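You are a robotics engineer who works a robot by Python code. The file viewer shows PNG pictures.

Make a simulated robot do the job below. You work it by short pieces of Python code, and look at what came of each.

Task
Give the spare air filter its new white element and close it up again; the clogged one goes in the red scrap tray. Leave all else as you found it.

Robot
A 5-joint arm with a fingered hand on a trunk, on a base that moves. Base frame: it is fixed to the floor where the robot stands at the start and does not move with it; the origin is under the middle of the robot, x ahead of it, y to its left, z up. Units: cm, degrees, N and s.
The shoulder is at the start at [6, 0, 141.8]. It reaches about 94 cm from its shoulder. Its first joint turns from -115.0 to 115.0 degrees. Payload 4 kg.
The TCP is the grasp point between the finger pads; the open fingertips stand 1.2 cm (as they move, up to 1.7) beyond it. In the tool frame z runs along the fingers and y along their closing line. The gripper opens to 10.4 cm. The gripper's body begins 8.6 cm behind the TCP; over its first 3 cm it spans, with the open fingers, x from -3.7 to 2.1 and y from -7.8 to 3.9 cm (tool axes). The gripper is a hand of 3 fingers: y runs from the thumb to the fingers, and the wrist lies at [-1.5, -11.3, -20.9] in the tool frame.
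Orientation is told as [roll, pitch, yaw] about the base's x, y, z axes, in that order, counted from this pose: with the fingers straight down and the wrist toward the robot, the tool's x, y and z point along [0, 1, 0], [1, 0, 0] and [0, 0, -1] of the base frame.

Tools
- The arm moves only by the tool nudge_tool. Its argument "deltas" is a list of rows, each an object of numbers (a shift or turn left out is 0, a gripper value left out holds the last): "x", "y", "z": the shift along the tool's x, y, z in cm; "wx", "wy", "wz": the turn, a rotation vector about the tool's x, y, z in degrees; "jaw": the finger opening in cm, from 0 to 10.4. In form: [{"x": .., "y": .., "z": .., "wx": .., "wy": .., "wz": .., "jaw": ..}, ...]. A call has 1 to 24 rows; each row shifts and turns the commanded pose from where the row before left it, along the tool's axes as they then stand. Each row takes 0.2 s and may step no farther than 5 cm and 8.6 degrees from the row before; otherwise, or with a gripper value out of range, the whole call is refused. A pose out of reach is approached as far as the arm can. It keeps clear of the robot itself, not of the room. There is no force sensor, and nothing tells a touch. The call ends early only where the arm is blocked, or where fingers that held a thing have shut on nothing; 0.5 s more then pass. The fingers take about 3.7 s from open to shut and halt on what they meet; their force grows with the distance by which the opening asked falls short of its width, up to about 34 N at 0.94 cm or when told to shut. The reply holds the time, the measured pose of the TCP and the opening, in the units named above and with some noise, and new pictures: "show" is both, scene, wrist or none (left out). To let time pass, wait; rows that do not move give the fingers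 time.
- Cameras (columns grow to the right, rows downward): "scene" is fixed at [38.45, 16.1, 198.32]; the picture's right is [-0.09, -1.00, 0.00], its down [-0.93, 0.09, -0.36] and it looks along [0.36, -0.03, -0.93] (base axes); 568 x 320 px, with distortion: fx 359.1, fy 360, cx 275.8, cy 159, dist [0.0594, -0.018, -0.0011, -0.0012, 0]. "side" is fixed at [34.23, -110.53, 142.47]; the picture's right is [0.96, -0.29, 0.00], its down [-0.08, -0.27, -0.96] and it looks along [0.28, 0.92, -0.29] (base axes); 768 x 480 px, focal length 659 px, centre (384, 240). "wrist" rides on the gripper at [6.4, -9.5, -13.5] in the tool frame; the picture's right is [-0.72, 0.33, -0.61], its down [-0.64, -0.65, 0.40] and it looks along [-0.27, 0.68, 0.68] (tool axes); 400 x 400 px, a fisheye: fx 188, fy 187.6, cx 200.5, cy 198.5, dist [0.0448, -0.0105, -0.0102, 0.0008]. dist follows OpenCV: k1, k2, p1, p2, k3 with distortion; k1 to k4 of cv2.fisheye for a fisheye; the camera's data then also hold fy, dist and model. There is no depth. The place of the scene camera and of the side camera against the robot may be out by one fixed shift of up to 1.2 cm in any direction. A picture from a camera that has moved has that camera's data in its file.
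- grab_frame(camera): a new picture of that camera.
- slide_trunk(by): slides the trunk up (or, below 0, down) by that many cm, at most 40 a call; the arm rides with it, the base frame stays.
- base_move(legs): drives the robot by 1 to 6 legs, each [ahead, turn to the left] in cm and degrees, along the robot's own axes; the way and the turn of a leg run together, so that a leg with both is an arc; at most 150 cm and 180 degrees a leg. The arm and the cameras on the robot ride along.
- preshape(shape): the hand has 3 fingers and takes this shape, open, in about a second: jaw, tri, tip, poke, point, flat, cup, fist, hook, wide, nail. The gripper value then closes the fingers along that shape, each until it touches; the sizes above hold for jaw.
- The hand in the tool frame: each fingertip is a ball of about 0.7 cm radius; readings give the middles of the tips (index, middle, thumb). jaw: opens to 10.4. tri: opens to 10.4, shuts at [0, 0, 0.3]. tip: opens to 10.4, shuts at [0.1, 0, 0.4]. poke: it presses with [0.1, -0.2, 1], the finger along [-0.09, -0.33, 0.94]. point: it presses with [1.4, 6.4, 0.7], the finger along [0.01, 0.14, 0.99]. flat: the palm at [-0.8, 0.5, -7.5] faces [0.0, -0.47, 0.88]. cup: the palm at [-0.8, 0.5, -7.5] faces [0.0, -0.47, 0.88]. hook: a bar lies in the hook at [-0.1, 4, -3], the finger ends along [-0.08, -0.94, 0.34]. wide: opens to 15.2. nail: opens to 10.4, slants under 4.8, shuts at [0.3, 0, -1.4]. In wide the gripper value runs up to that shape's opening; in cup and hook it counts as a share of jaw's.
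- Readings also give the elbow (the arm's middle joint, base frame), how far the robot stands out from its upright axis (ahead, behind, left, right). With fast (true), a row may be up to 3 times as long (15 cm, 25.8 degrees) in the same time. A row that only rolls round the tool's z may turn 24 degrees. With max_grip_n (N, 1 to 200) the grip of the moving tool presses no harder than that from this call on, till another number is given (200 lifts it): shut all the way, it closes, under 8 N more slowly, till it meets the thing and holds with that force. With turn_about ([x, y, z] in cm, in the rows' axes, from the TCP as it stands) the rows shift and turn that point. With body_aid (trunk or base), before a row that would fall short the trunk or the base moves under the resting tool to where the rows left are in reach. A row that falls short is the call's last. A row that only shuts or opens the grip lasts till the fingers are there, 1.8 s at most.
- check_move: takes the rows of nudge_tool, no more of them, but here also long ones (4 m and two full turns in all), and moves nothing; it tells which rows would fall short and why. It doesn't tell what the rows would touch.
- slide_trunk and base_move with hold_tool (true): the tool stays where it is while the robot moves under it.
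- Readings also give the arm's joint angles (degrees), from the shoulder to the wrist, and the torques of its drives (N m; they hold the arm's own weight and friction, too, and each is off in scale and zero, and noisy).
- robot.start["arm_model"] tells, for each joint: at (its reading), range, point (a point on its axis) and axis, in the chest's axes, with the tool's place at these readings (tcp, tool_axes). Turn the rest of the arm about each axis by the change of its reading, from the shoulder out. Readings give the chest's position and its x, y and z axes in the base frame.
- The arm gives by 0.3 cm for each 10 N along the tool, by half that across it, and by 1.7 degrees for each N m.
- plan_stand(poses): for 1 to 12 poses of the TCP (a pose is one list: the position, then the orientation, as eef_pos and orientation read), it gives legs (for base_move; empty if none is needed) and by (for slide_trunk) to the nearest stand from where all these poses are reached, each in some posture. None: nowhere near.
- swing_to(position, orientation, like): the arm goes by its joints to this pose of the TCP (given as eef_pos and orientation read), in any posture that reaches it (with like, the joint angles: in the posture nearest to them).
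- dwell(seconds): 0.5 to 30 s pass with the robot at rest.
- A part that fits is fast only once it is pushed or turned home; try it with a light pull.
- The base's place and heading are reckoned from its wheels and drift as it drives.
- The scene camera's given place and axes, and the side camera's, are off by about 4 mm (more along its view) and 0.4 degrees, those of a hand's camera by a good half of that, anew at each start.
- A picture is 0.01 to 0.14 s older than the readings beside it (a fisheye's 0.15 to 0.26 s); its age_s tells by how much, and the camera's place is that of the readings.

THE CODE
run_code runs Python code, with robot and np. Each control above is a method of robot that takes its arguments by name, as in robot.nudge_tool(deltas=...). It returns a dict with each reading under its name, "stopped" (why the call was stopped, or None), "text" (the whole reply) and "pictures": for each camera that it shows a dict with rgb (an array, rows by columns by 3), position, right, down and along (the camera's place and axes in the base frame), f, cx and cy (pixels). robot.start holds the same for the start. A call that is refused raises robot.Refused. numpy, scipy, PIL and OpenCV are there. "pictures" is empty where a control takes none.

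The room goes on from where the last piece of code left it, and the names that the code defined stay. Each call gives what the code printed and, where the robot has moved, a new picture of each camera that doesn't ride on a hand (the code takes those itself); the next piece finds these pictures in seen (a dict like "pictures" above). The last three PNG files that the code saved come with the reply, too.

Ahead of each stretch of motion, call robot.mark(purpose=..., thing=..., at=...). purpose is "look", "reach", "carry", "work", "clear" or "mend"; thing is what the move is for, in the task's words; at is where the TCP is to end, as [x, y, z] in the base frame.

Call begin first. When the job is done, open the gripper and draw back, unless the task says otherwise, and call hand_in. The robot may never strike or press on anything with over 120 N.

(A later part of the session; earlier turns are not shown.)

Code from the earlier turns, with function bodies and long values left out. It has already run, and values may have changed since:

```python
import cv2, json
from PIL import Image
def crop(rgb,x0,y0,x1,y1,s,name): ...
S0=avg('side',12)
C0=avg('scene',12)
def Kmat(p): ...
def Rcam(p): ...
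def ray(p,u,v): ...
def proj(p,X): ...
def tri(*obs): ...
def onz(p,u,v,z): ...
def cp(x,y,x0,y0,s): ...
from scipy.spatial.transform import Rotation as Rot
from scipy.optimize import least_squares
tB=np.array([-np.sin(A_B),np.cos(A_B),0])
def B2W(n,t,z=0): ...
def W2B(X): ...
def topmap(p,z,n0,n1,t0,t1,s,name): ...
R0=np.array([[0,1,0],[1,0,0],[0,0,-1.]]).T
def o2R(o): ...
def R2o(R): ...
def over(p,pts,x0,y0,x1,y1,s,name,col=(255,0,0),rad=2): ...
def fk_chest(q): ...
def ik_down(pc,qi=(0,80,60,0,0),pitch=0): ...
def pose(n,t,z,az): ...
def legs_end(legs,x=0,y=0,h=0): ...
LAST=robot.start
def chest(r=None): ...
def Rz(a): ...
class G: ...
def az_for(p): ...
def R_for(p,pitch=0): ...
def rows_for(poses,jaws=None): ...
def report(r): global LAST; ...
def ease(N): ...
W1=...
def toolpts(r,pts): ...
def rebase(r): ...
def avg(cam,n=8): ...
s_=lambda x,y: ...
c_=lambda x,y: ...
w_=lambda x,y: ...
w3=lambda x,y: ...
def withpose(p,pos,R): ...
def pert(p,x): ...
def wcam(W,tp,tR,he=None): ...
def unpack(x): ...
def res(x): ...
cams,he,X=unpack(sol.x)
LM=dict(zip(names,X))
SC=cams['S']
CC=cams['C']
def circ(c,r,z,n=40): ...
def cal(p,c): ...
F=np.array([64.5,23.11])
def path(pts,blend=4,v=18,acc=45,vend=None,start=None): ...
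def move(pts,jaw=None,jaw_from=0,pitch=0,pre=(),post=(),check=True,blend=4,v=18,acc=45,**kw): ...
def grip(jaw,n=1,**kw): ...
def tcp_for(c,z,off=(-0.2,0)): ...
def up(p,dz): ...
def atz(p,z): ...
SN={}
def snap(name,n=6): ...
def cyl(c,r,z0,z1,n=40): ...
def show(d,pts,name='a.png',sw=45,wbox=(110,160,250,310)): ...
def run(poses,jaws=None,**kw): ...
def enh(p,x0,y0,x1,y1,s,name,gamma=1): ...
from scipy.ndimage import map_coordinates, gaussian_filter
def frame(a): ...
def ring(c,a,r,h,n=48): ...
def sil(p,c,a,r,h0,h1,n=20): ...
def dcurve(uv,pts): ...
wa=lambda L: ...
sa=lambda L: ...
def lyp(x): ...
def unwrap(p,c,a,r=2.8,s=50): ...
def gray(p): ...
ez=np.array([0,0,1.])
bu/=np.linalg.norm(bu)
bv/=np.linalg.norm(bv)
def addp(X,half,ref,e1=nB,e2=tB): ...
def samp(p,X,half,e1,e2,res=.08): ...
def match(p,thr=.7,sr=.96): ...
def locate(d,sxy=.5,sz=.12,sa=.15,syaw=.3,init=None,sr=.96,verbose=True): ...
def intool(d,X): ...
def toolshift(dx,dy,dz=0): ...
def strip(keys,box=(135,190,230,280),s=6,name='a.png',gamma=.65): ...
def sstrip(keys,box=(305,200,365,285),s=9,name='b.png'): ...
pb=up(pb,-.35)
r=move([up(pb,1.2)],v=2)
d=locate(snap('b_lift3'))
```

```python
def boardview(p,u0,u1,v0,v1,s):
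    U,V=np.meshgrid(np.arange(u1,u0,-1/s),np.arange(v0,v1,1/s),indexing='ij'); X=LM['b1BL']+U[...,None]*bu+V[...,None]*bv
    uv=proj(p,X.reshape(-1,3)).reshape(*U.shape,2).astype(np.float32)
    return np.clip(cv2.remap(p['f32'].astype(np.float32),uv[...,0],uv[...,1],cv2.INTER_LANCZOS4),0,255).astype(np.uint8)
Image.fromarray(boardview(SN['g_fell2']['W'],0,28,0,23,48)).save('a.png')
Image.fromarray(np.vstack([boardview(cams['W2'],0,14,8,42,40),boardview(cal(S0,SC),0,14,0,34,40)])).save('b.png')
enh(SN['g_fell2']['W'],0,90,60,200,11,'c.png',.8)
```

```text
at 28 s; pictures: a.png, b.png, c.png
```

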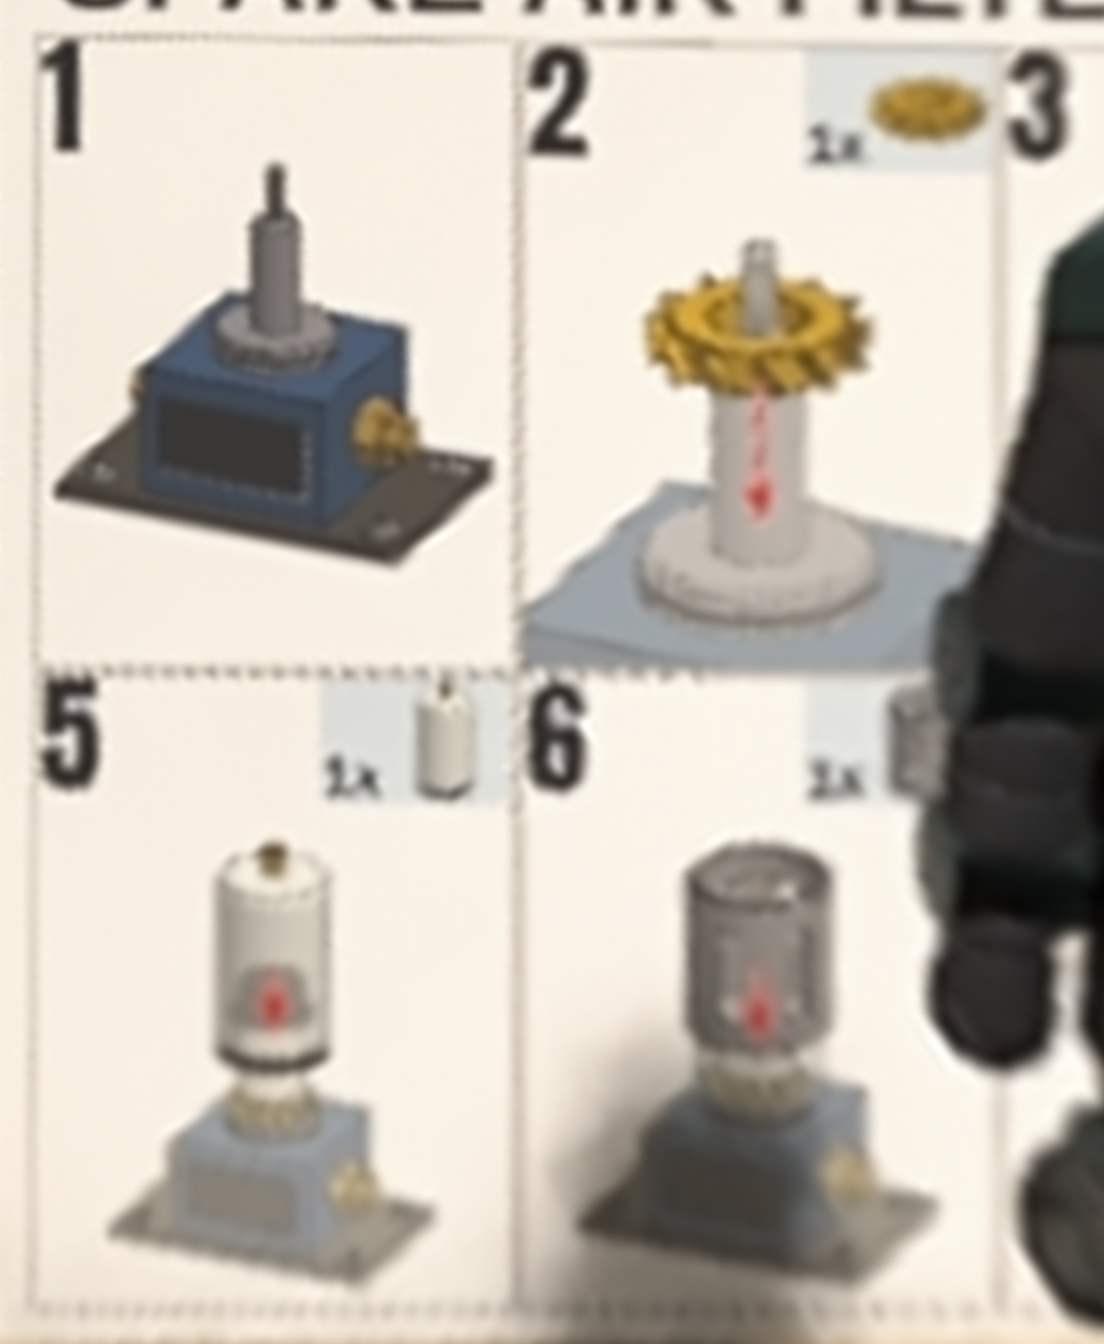

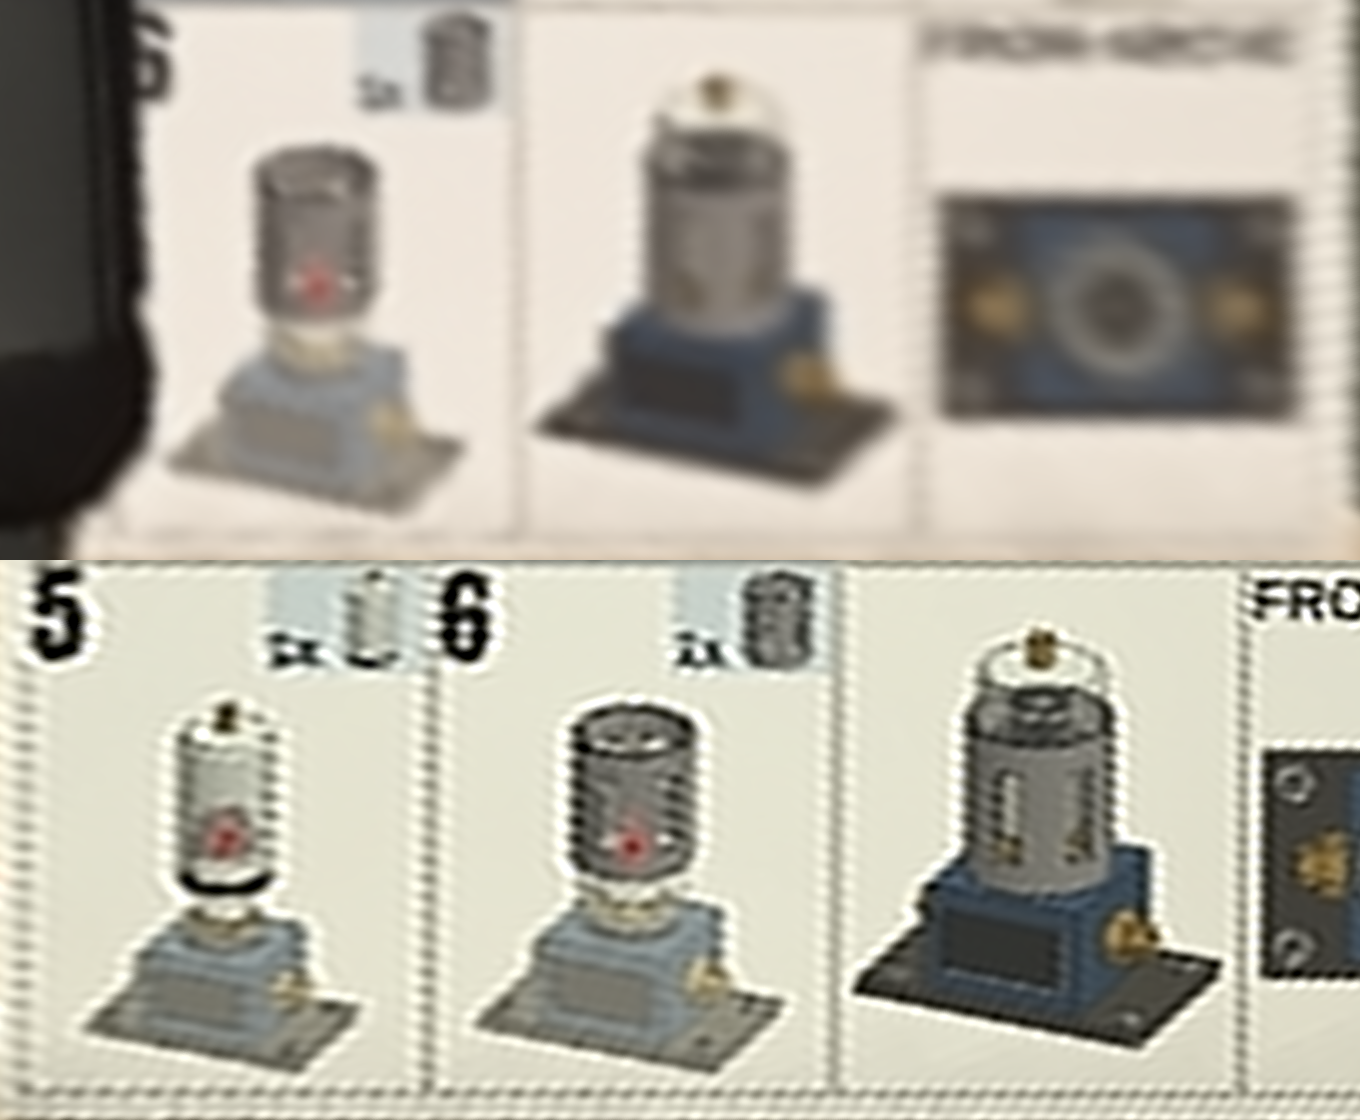

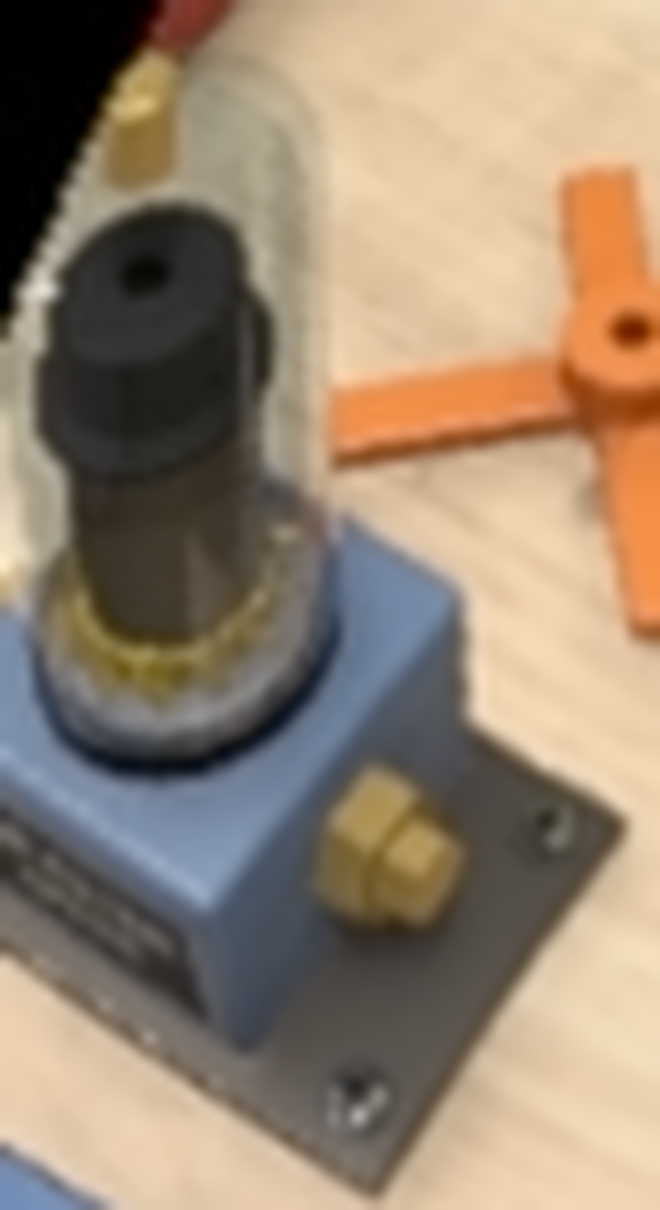

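```python
r=grip(0,max_grip_n=34)
r=move([up(G.p,.7)],v=1.2)
d=locate(snap('b_lift4')); print(intool(d,np.r_[F,d['tp'][2]-.35]))
strip(['b_lift3','b_lift4']); sstrip(['b_lift3','b_lift4'])
```

```text
t 28.6 stop None pos [64.56, 23.06, 102.2] B [ 68.45   3.77 102.2 ] ori [0.1, 0.1, 34.6] open 3.25
   meas-cmd [ 0.01  0.11 -0.55] [0.1  0.1  0.13] tq [-0.44, -28.99, 0.4, -8.67, 0.09, -3.25, -0.05] tips [[0.62, 2.62, 0.47], [-1.21, 2.58, 0.34], [-0.07, -3.0, 0.32]]
t 29.5 stop None pos [64.67, 23.01, 102.34] B [ 68.54   3.7  102.34] ori [0.1, 0.1, 34.4] open 3.06
   meas-cmd [ 0.12  0.06 -1.11] [ 0.1   0.1  -0.07] tq [0.37, -35.32, 0.47, -10.62, 0.13, -4.69, -0.04] tips [[0.63, 2.63, 0.35], [-1.12, 2.53, 0.41], [0.13, -2.99, 0.36]]
loc n [0, 1, 3, 4, 8, 11, 12, 13, 14, 15, 16, 17] rms px 0.27 corr [-0.21  0.13 -0.04 -0.05 -0.03 -0.05] true-cmd [-0.09  0.19 -1.15]
[-0.05  0.02  0.35]
at 30 s; pictures: scene, side, a.png, b.png
```

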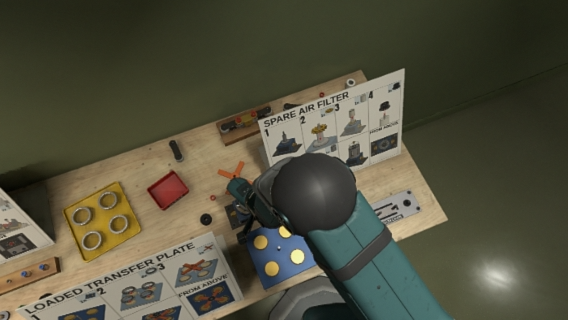

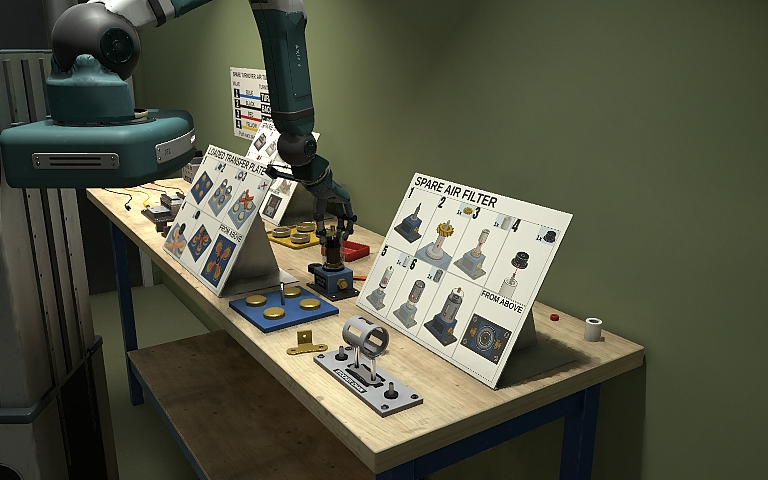

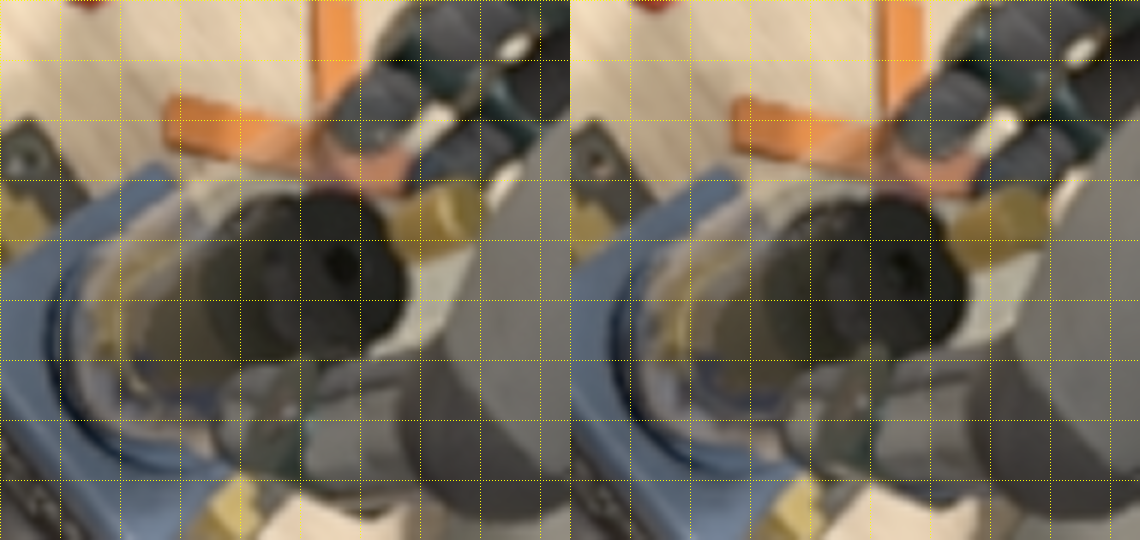

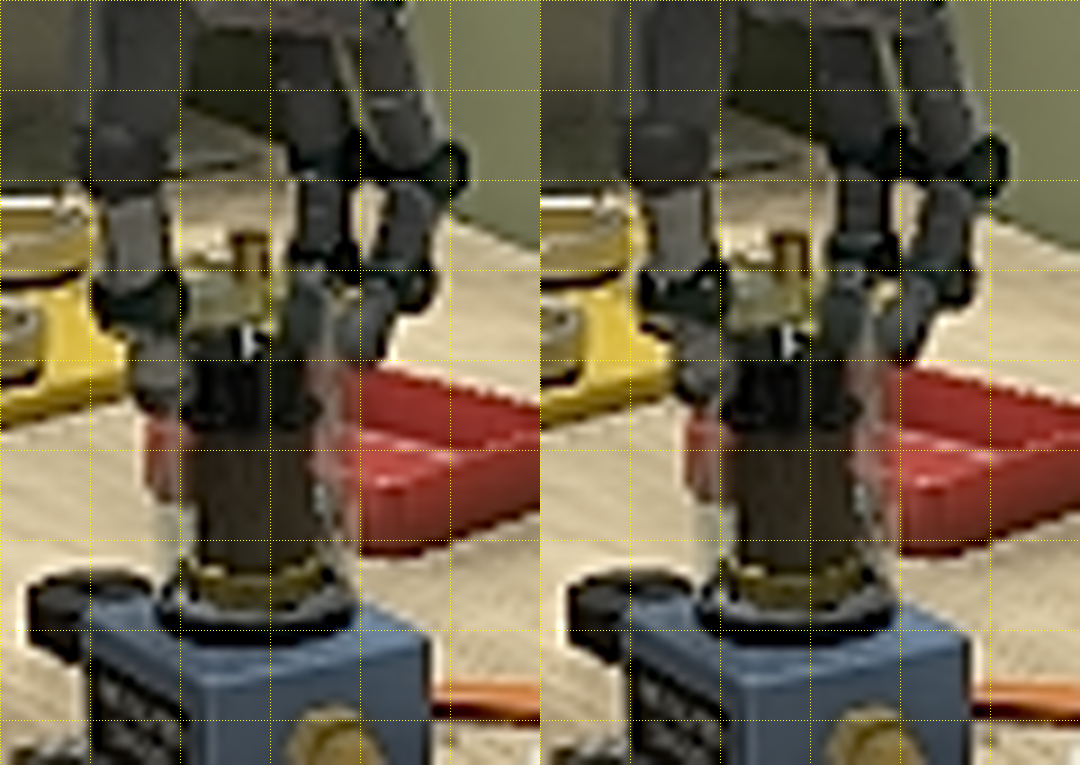

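```python
def shift(a,b,box):
    A=gray(a)[box[1]:box[3],box[0]:box[2]]; Bf=gray(b); yy,xx=np.mgrid[box[1]:box[3],box[0]:box[2]]
    def f(x):
        Bs=map_coordinates(Bf,[yy+x[1],xx+x[0]],order=3); return (x[2]*Bs+x[3]-A).ravel()
    return least_squares(f,[0,0,1,0],loss='soft_l1',f_scale=5).x.round(2)
for k in ('b_grip','b_lift2','b_grip2','b_lift3','b_lift4'):
    print(k,'ring',shift(SN['b_open']['S'],SN[k]['S'],(322,266,345,274)),'body',shift(SN['b_open']['S'],SN[k]['S'],(315,276,352,298)))
Image.fromarray(boardview(cal(S0,SC),13,28,20,42,55)).save('a.png')
Image.fromarray(boardview(cal(C0,CC),0,28,0,42,32)).save('b.png')
enh(W1,100,20,270,170,7,'c.png',1.5)
print(LAST['text'])
```

```text
b_grip ring [ 0.    0.01  1.03 -0.  ] body [ 0.   -0.    1.    0.41]
b_lift2 ring [ 0.01  0.    1.01 -0.05] body [ 0.   -0.    1.    0.02]
b_grip2 ring [ 0.    0.01  1.03 -0.01] body [ 0.   -0.    1.    0.57]
b_lift3 ring [0.   0.   1.03 0.09] body [ 0.   -0.    1.    0.41]
b_lift4 ring [ 0.   -0.    1.02  0.19] body [ 0.   -0.    1.    0.39]
time_s: 29.5
eef_pos: [64.67, 23.01, 102.34]
orientation: [0.1, 0.1, 34.4]
opening: 3.06
shape: jaw
fingertips: [[0.63, 2.63, 0.35], [-1.12, 2.53, 0.41], [0.13, -2.99, 0.36]]
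joint angles: [-50.5, 55.2, 0.0, 117.5, 0.0, -29.7, 0.2]
joint torques: [0.37, -35.32, 0.47, -10.62, 0.13, -4.69, -0.04]
elbow: [49.3, 10.37, 158.41]
joints allow a turn about the tool's z of: [0.0, 0.0]
trunk travel left (down, up): [-93.1, 5.9]
robot x, y, heading: [18.79, -4.76, -15.7]
stands out: [41.9, 28.6, 44.3, 32.6]
chest position: [19.07, -4.71, 141.78]
chest axes: [[0.9618, -0.2737, -0.0011], [0.2737, 0.9618, -0.0015], [0.0015, 0.0011, 1.0]]
at 30 s; pictures: a.png, b.png, c.png
```

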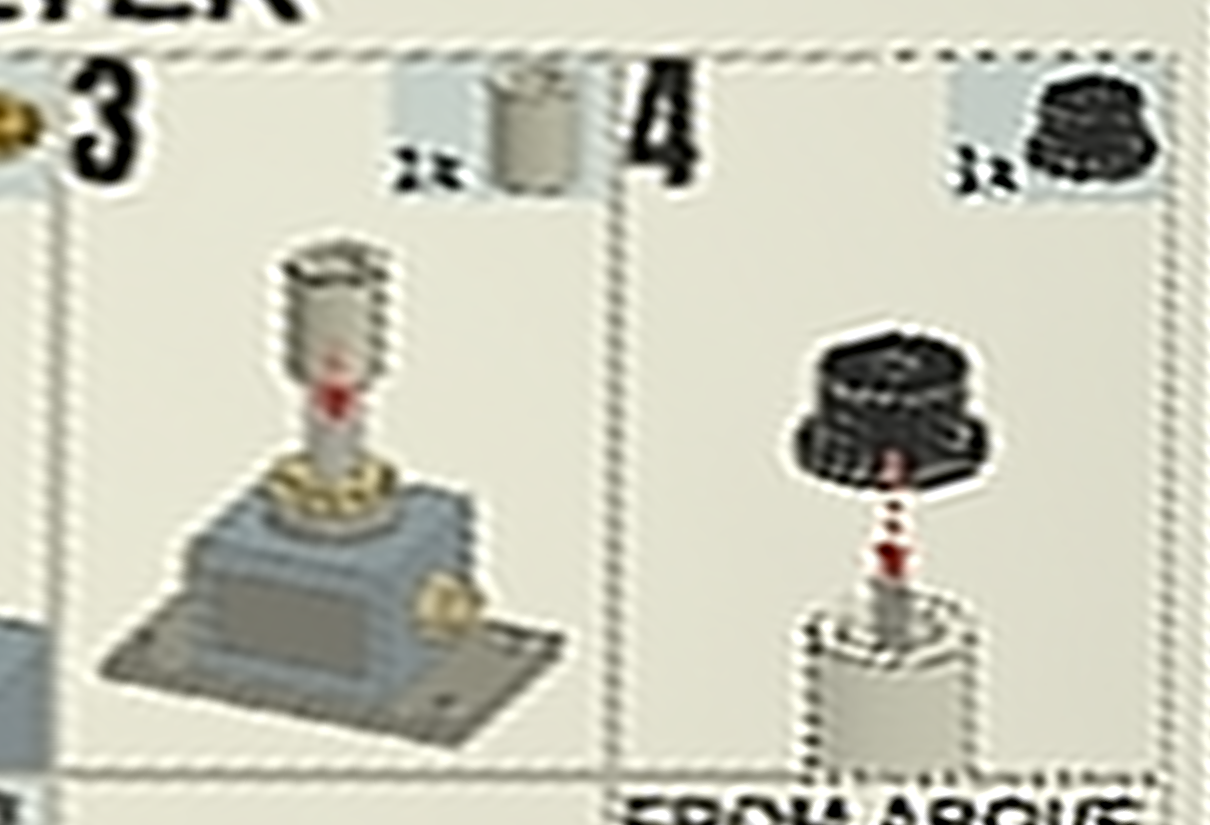

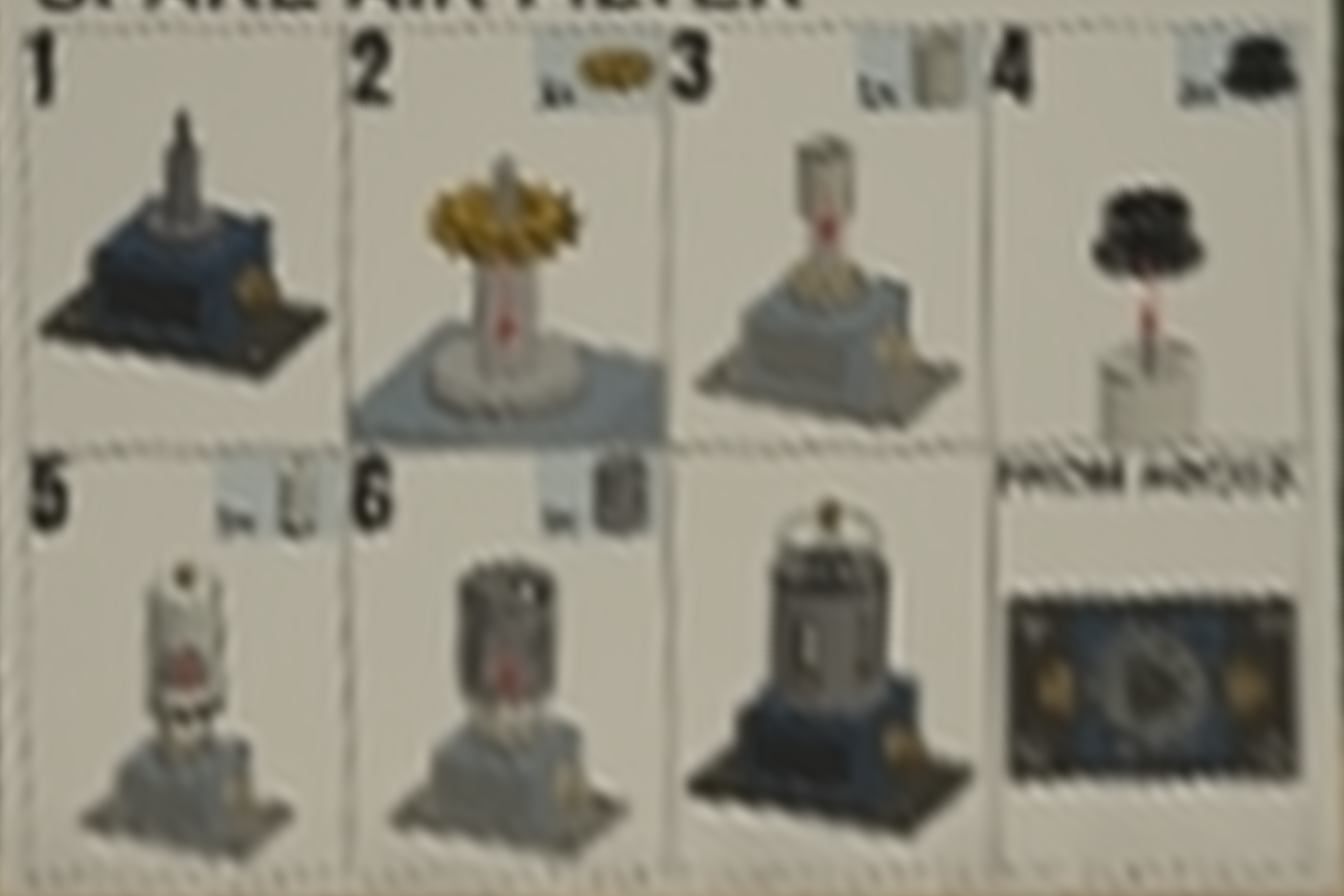

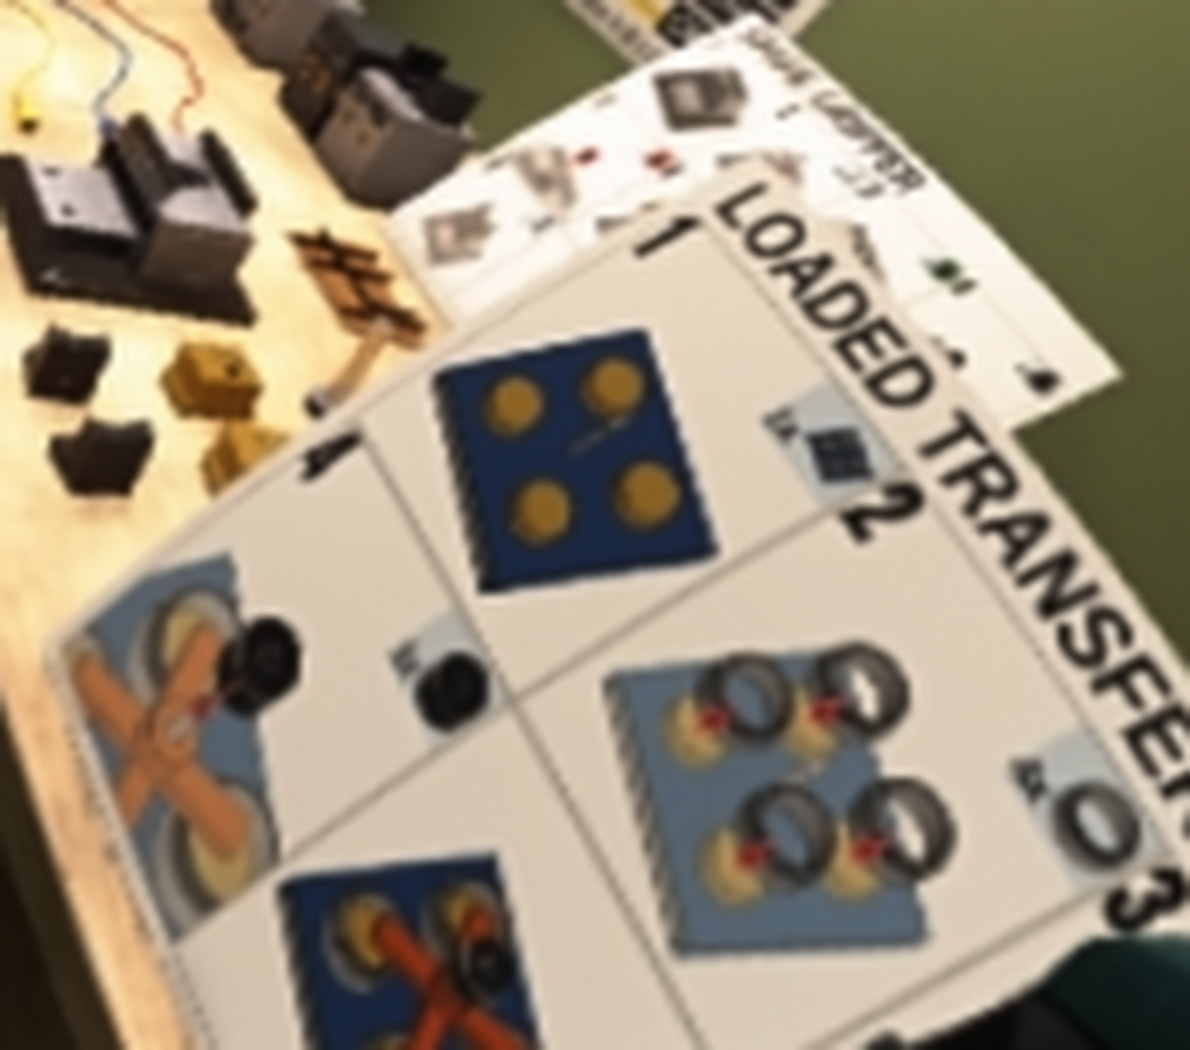

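```python
A_T=np.array([0,.6018,.7987]); W_T=np.array([-1.56,-11.33,-20.92])
def Rx(a): return Rot.from_euler('x',a,degrees=True).as_matrix()
def Ry(a): return Rot.from_euler('y',a,degrees=True).as_matrix()
def place(Rloc,Pw,k=(0,0,0),back=False):
    # yaw Rloc about the vertical so that the 5-joint arm can hold it with tool point k at Pw
    a=Rloc@A_T; R1=Rz(-np.degrees(np.arctan2(a[1],a[0]))+(180 if back else 0))@Rloc
    lat=(R1@(np.array(k)-W_T))[1]; dd=np.array(Pw[:2])-G.sh[:2]
    az=np.degrees(np.arctan2(dd[1],dd[0])-np.arcsin(lat/np.linalg.norm(dd))); R=Rz(az)@R1
    return np.array(Pw)-R@np.array(k,float),R
def phi_pose(Pw,phi,k=(0,0,0)): return place(R0@Ry(-phi),Pw,k)
kB=np.array([-.1,-.1,.35]); Pc=G.p+G.R@kB
p_,R_=phi_pose(Pc,0,kB); print(p_-G.p,R2o(R_)-R2o(G.R)); print(R2o(phi_pose(Pc,8,kB)[1]))
robot.mark(purpose='work',thing='clear bowl of the spare air filter',at=list(up(G.p,-.55)))
poses=[phi_pose(up(Pc,-.3),0,kB),phi_pose(up(Pc,-.55),0.5,kB)]+[phi_pose(up(Pc,-.55),f_,kB) for f_ in (1.5,3,4.5,5.5)]
print(robot.check_move(deltas=rows_for(poses))['text'])
r=run(poses); Pc=up(Pc,-.55)
d=locate(snap('b_tw1')); print(intool(d,np.r_[F,d['tp'][2]-.35]))
print('ring',shift(SN['b_open']['S'],d['S'],(322,266,345,274)))
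strip(['b_lift4','b_tw1']); sstrip(['b_lift4','b_tw1'])
```

```text
[-1.12313078e-04  2.08344979e-05  0.00000000e+00] [0.         0.         0.04627908]
[-8.          0.         46.03106506]
every row is in reach
fingertips at the last pose, as now bent (base frame): [[66.0, 25.4, 102.5], [67.1, 24.0, 102.6], [62.3, 21.1, 102.5]]
t 31.0 stop None pos [64.65, 22.93, 102.23] B [ 68.5    3.62 102.23] ori [-5.3, 0.1, 42.0] open 3.03
   meas-cmd [ 0.14 -0.05 -0.66] [ 0.2   0.1  -0.48] tq [-1.28, -29.63, 0.28, -8.62, 0.09, -3.72, -0.27] tips [[0.63, 2.63, 0.35], [-1.25, 2.37, 0.37], [0.61, -3.03, 0.43]]
loc n [0, 1, 3, 4, 8, 11, 12, 13, 14, 15, 16, 17] rms px 0.28 corr [-0.13  0.21  0.03  0.41 -0.02 -1.07] true-cmd [ 0.01  0.16 -0.63]
[ 0.02 -0.03  0.35]
ring [-0.01 -0.01  0.97  0.56]
at 31 s; pictures: scene, side, a.png, b.png
```

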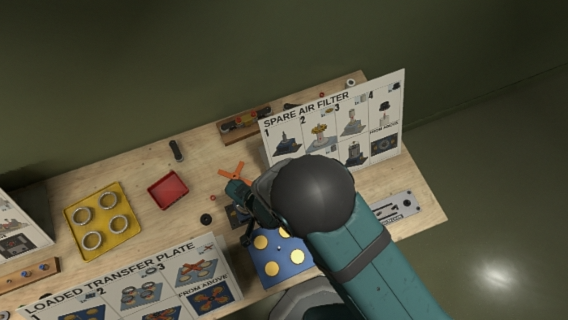

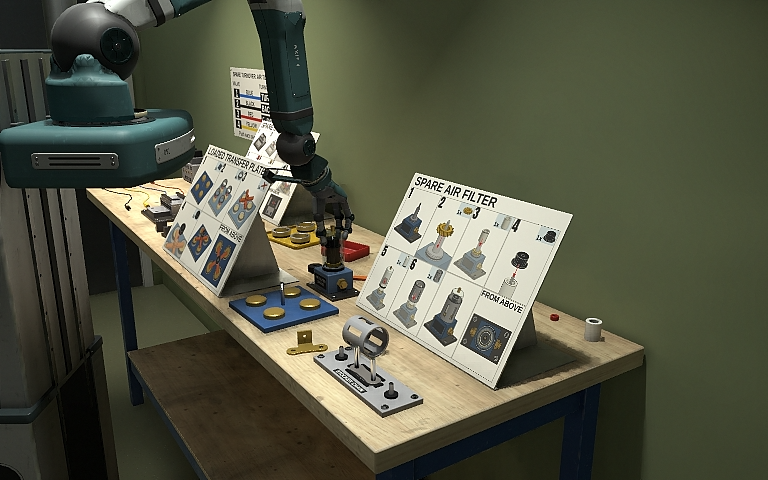

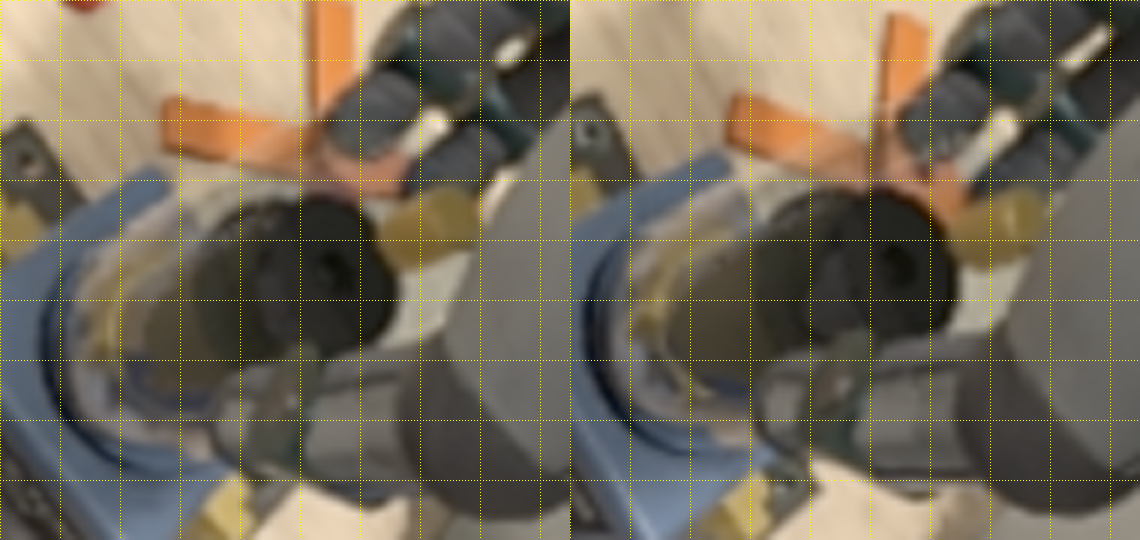

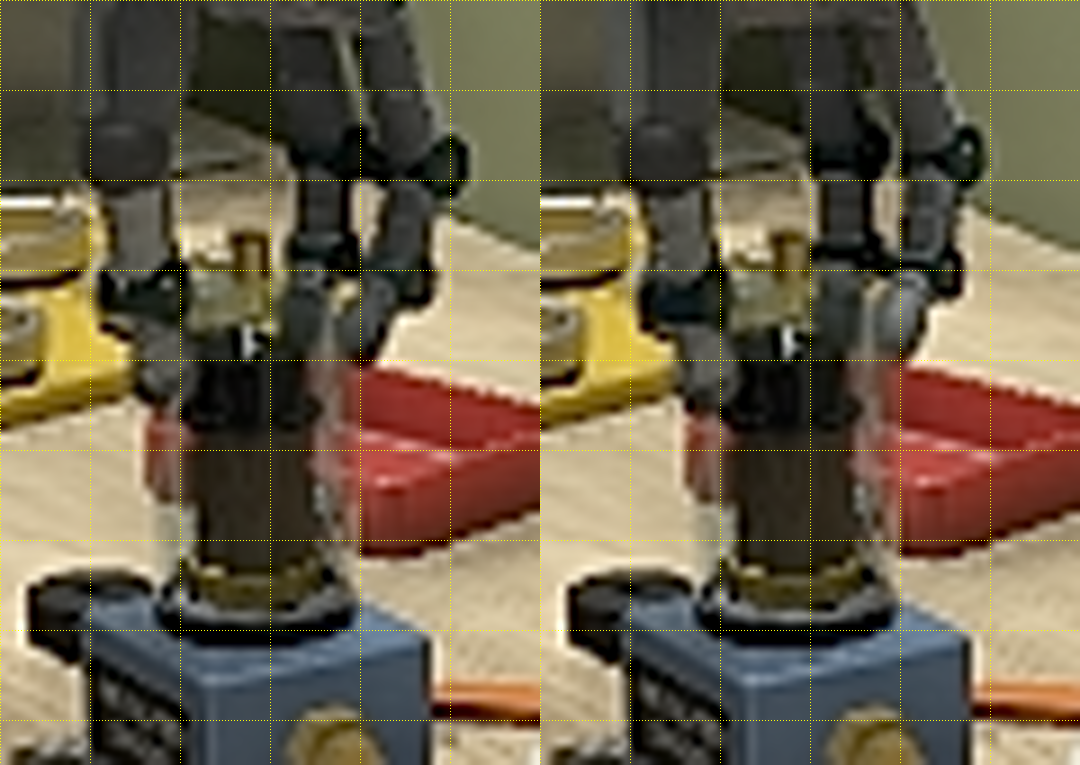

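```python
def planeview(p,O,e1,e2,h,w_,s,gamma=1):
    U,V=np.meshgrid(np.arange(h,-h,-1/s),np.arange(-w_,w_,1/s),indexing='ij'); X=O+U[...,None]*e1+V[...,None]*e2
    uv=proj(p,X.reshape(-1,3)).reshape(*U.shape,2).astype(np.float32)
    im=np.clip(cv2.remap(p['f32'].astype(np.float32),uv[...,0],uv[...,1],cv2.INTER_LANCZOS4),0,255)
    return ((im/255)**gamma*255).astype(np.uint8)
O=B2W(65.4,3.84,92.6)
ims=[planeview(p,O,ez,-tB,2.6,3.6,70,.6) for p in (cal(S0,SC),cams['W2'],SN['g_open']['W'],SN['g_fell2']['W'],SN['b_tw1']['W'],W1)]
Image.fromarray(np.vstack([np.hstack(ims[:3]),np.hstack(ims[3:])])).save('a.png')
enh(SN['b_grip2']['W'],135,210,190,280,16,'b.png',.6)
enh(SN['g_fell2']['S'],315,232,352,280,22,'c.png',.55)
```

```text
at 31 s; pictures: a.png, b.png, c.png
```

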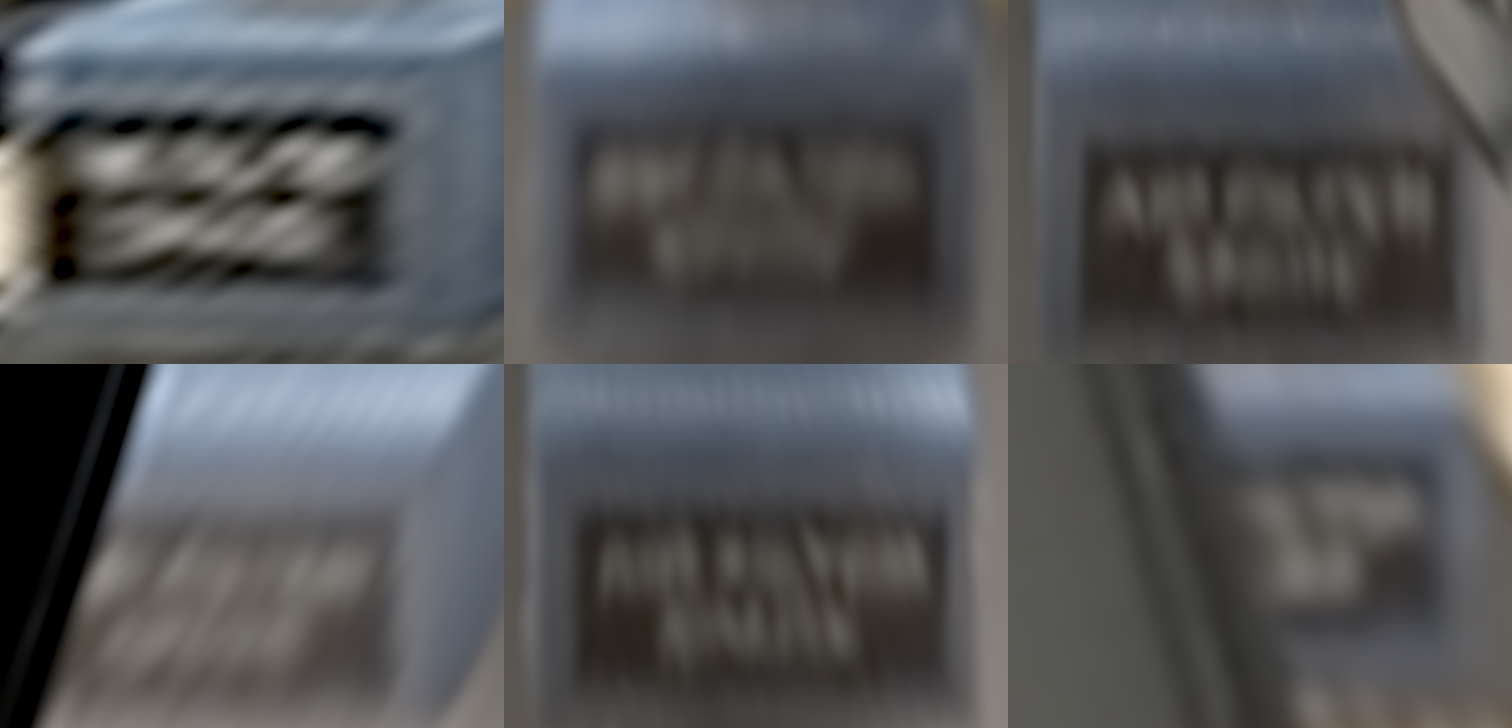

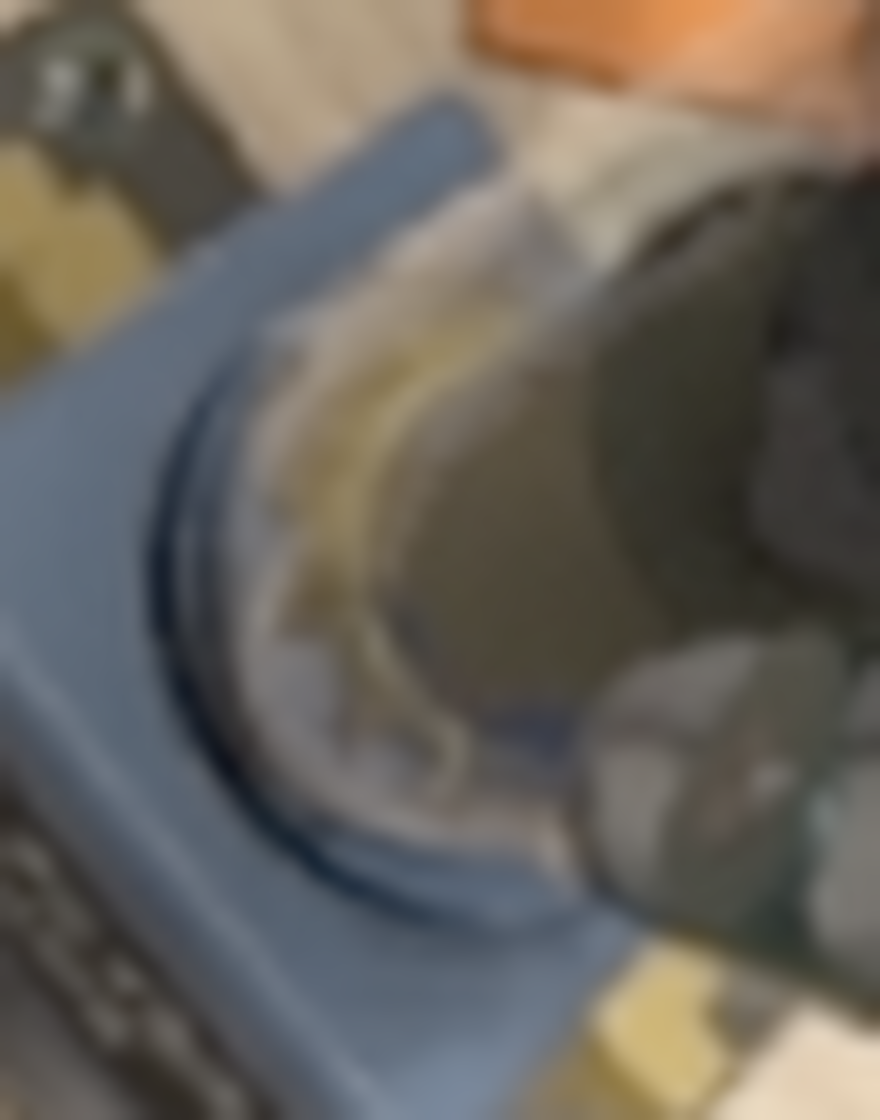

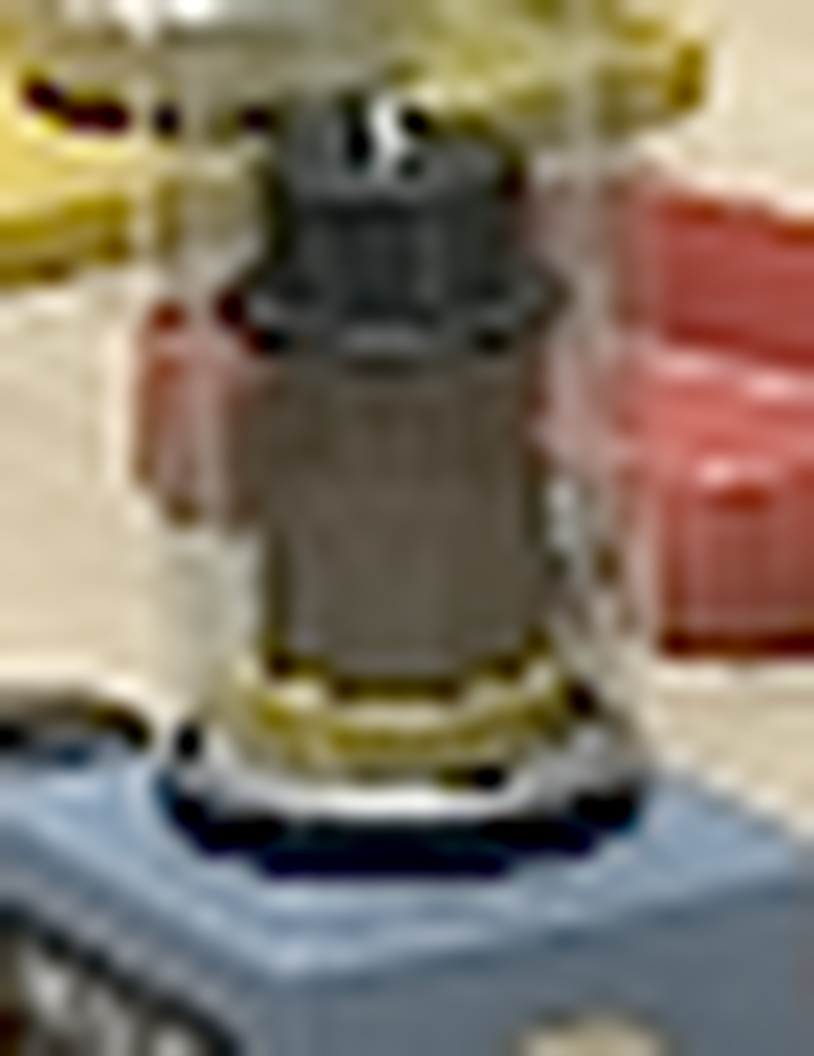

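```python
poses=[phi_pose(Pc,f_,kB) for f_ in (4,2,0)]+[phi_pose(up(Pc,z_),0,kB) for z_ in (.3,.55,.7,.85,1.0,1.15)]
robot.mark(purpose='work',thing='clear bowl of the spare air filter',at=list(poses[-1][0]))
r=run(poses); Pc=up(Pc,1.15)
d=locate(snap('b_lift5')); print(intool(d,np.r_[F,d['tp'][2]-.35]))
print('ring',shift(SN['b_open']['S'],d['S'],(322,266,345,274)))
strip(['b_lift4','b_lift5']); sstrip(['b_lift4','b_lift5'])
```

```text
t 33.1 stop None pos [64.57, 23.01, 102.67] B [ 68.45   3.72 102.67] ori [0.0, 0.6, 34.8] open 2.93
   meas-cmd [ 0.02  0.06 -1.38] [0.   0.6  0.29] tq [0.47, -37.89, 0.57, -12.45, 0.15, -5.42, 0.05] tips [[0.63, 2.63, 0.35], [-1.14, 2.55, 0.54], [0.1, -2.97, 0.47]]
loc n [0, 1, 3, 4, 8, 11, 12, 13, 14, 15, 16, 17] rms px 0.3 corr [-0.14  0.16  0.04 -0.01 -0.05 -0.11] true-cmd [-0.12  0.22 -1.34]
[-0.09  0.02  0.35]
ring [ 0.   -0.01  1.    0.2 ]
at 33 s; pictures: scene, side, a.png, b.png
```

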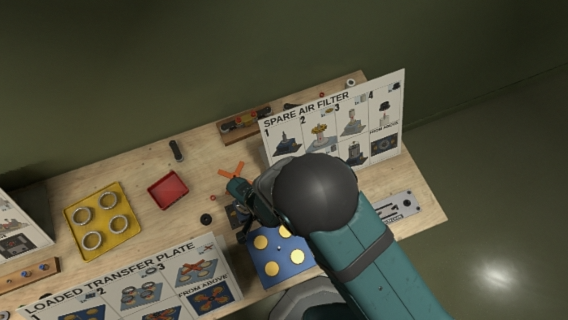

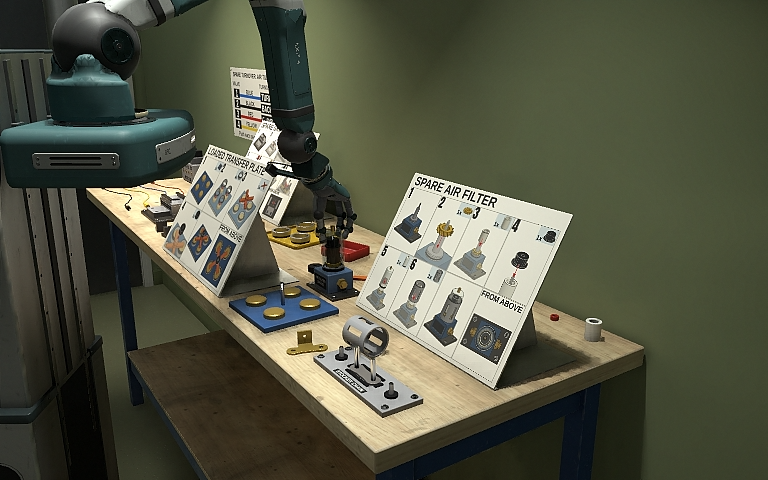

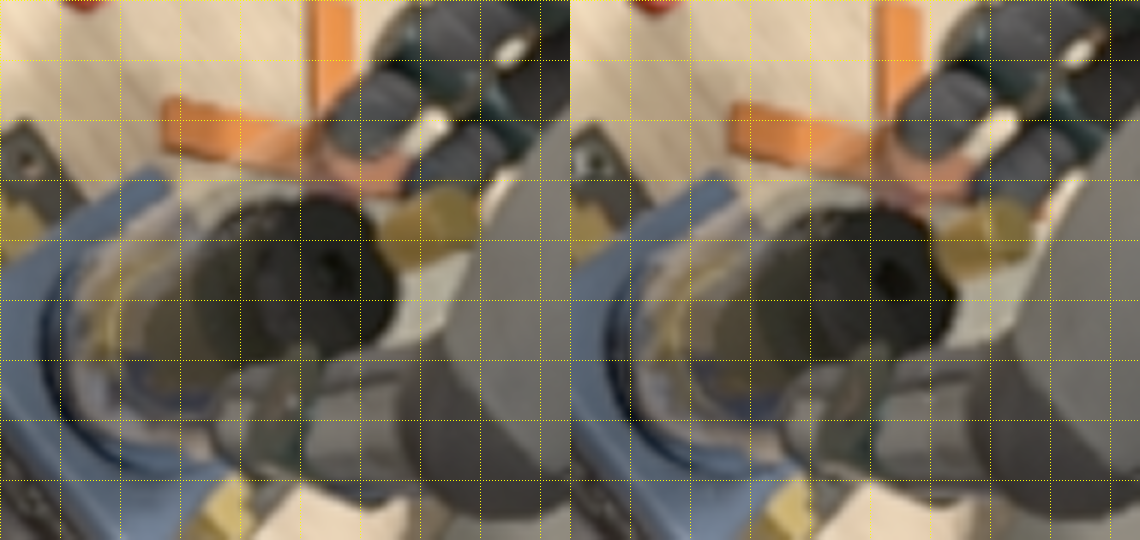

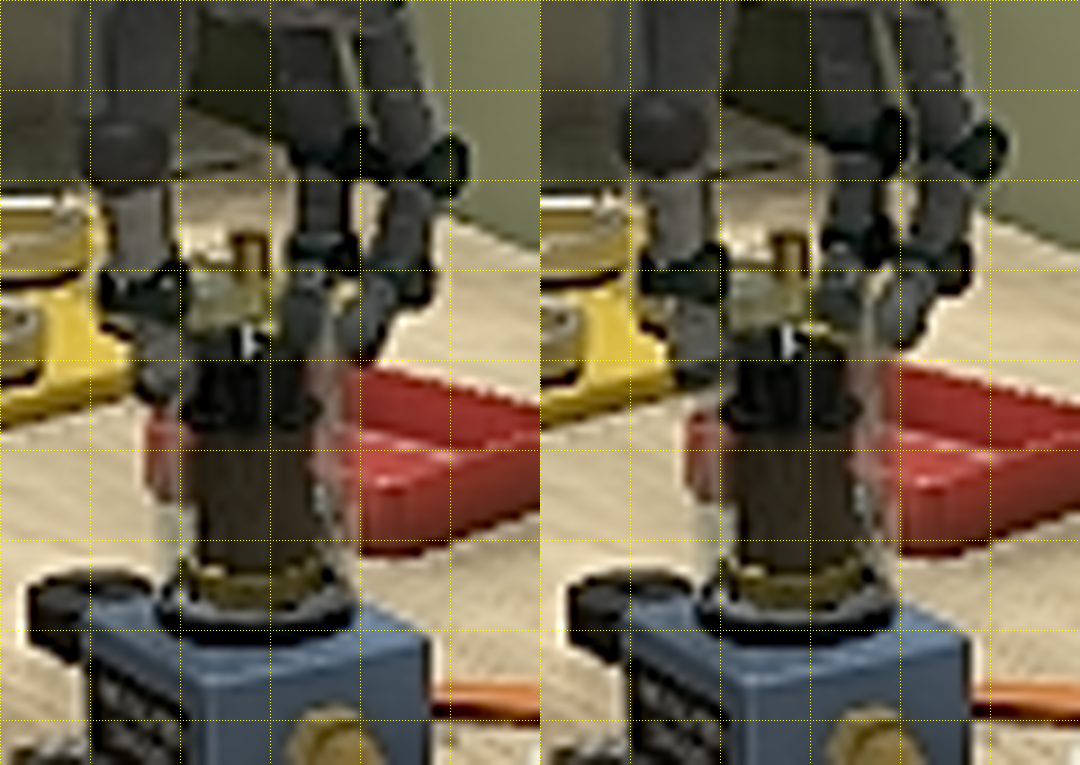

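```python
poses=[phi_pose(up(Pc,z_),0,kB) for z_ in (-.5,-1.0,-1.35)]; Pc=up(Pc,-1.35)
poses+=[phi_pose(Pc,f_,kB) for f_ in (1.5,3.5,5.5,7)]
robot.mark(purpose='work',thing='clear bowl of the spare air filter',at=list(poses[-1][0]))
r=run(poses); d=locate(snap('b_tw2')); print(intool(d,np.r_[F,d['tp'][2]-.35]))
r=run([phi_pose(Pc,f_,kB) for f_ in (8.5,10.5,12)]); d=locate(snap('b_tw3')); print(intool(d,np.r_[F,d['tp'][2]-.35]))
print('ring',shift(SN['b_open']['S'],d['S'],(322,266,345,274)))
strip(['b_tw2','b_tw3']); sstrip(['b_tw2','b_tw3'])
```

```text
t 34.9 stop None pos [64.73, 22.93, 102.5] B [ 68.58   3.6  102.5 ] ori [-6.6, 0.1, 44.0] open 3.0
   meas-cmd [ 0.23 -0.05 -0.19] [ 0.4   0.1  -0.62] tq [-0.5, -24.79, 0.42, -7.8, 0.14, -2.94, -0.48] tips [[0.55, 2.53, 0.39], [-1.25, 2.37, 0.53], [0.58, -2.9, 0.46]]
loc n [0, 1, 3, 4, 8, 11, 12, 13, 14, 15, 16, 17] rms px 0.25 corr [-0.17  0.15  0.1  -0.01 -0.05 -0.07] true-cmd [ 0.06  0.1  -0.08]
[ 0.1  -0.02  0.34]
t 36.0 stop None pos [64.54, 23.13, 102.6] B [ 68.45   3.85 102.6 ] ori [-11.6, 0.0, 51.0] open 2.97
   meas-cmd [ 0.09  0.13 -0.07] [ 0.4   0.   -0.51] tq [0.48, -24.23, 0.49, -7.67, 0.14, -2.86, -0.63] tips [[0.68, 2.65, 0.35], [-1.24, 2.53, 0.45], [0.38, -3.0, 0.31]]
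loc n [0, 1, 2, 3, 4, 8, 11, 12, 13, 14, 15, 16, 17] rms px 0.27 corr [-0.11  0.03  0.   -0.   -0.04 -0.21] true-cmd [-0.02  0.16 -0.07]
[-0.01  0.01  0.36]
ring [ 0.03 -0.03  0.86  1.07]
at 36 s; pictures: scene, side, a.png, b.png
```

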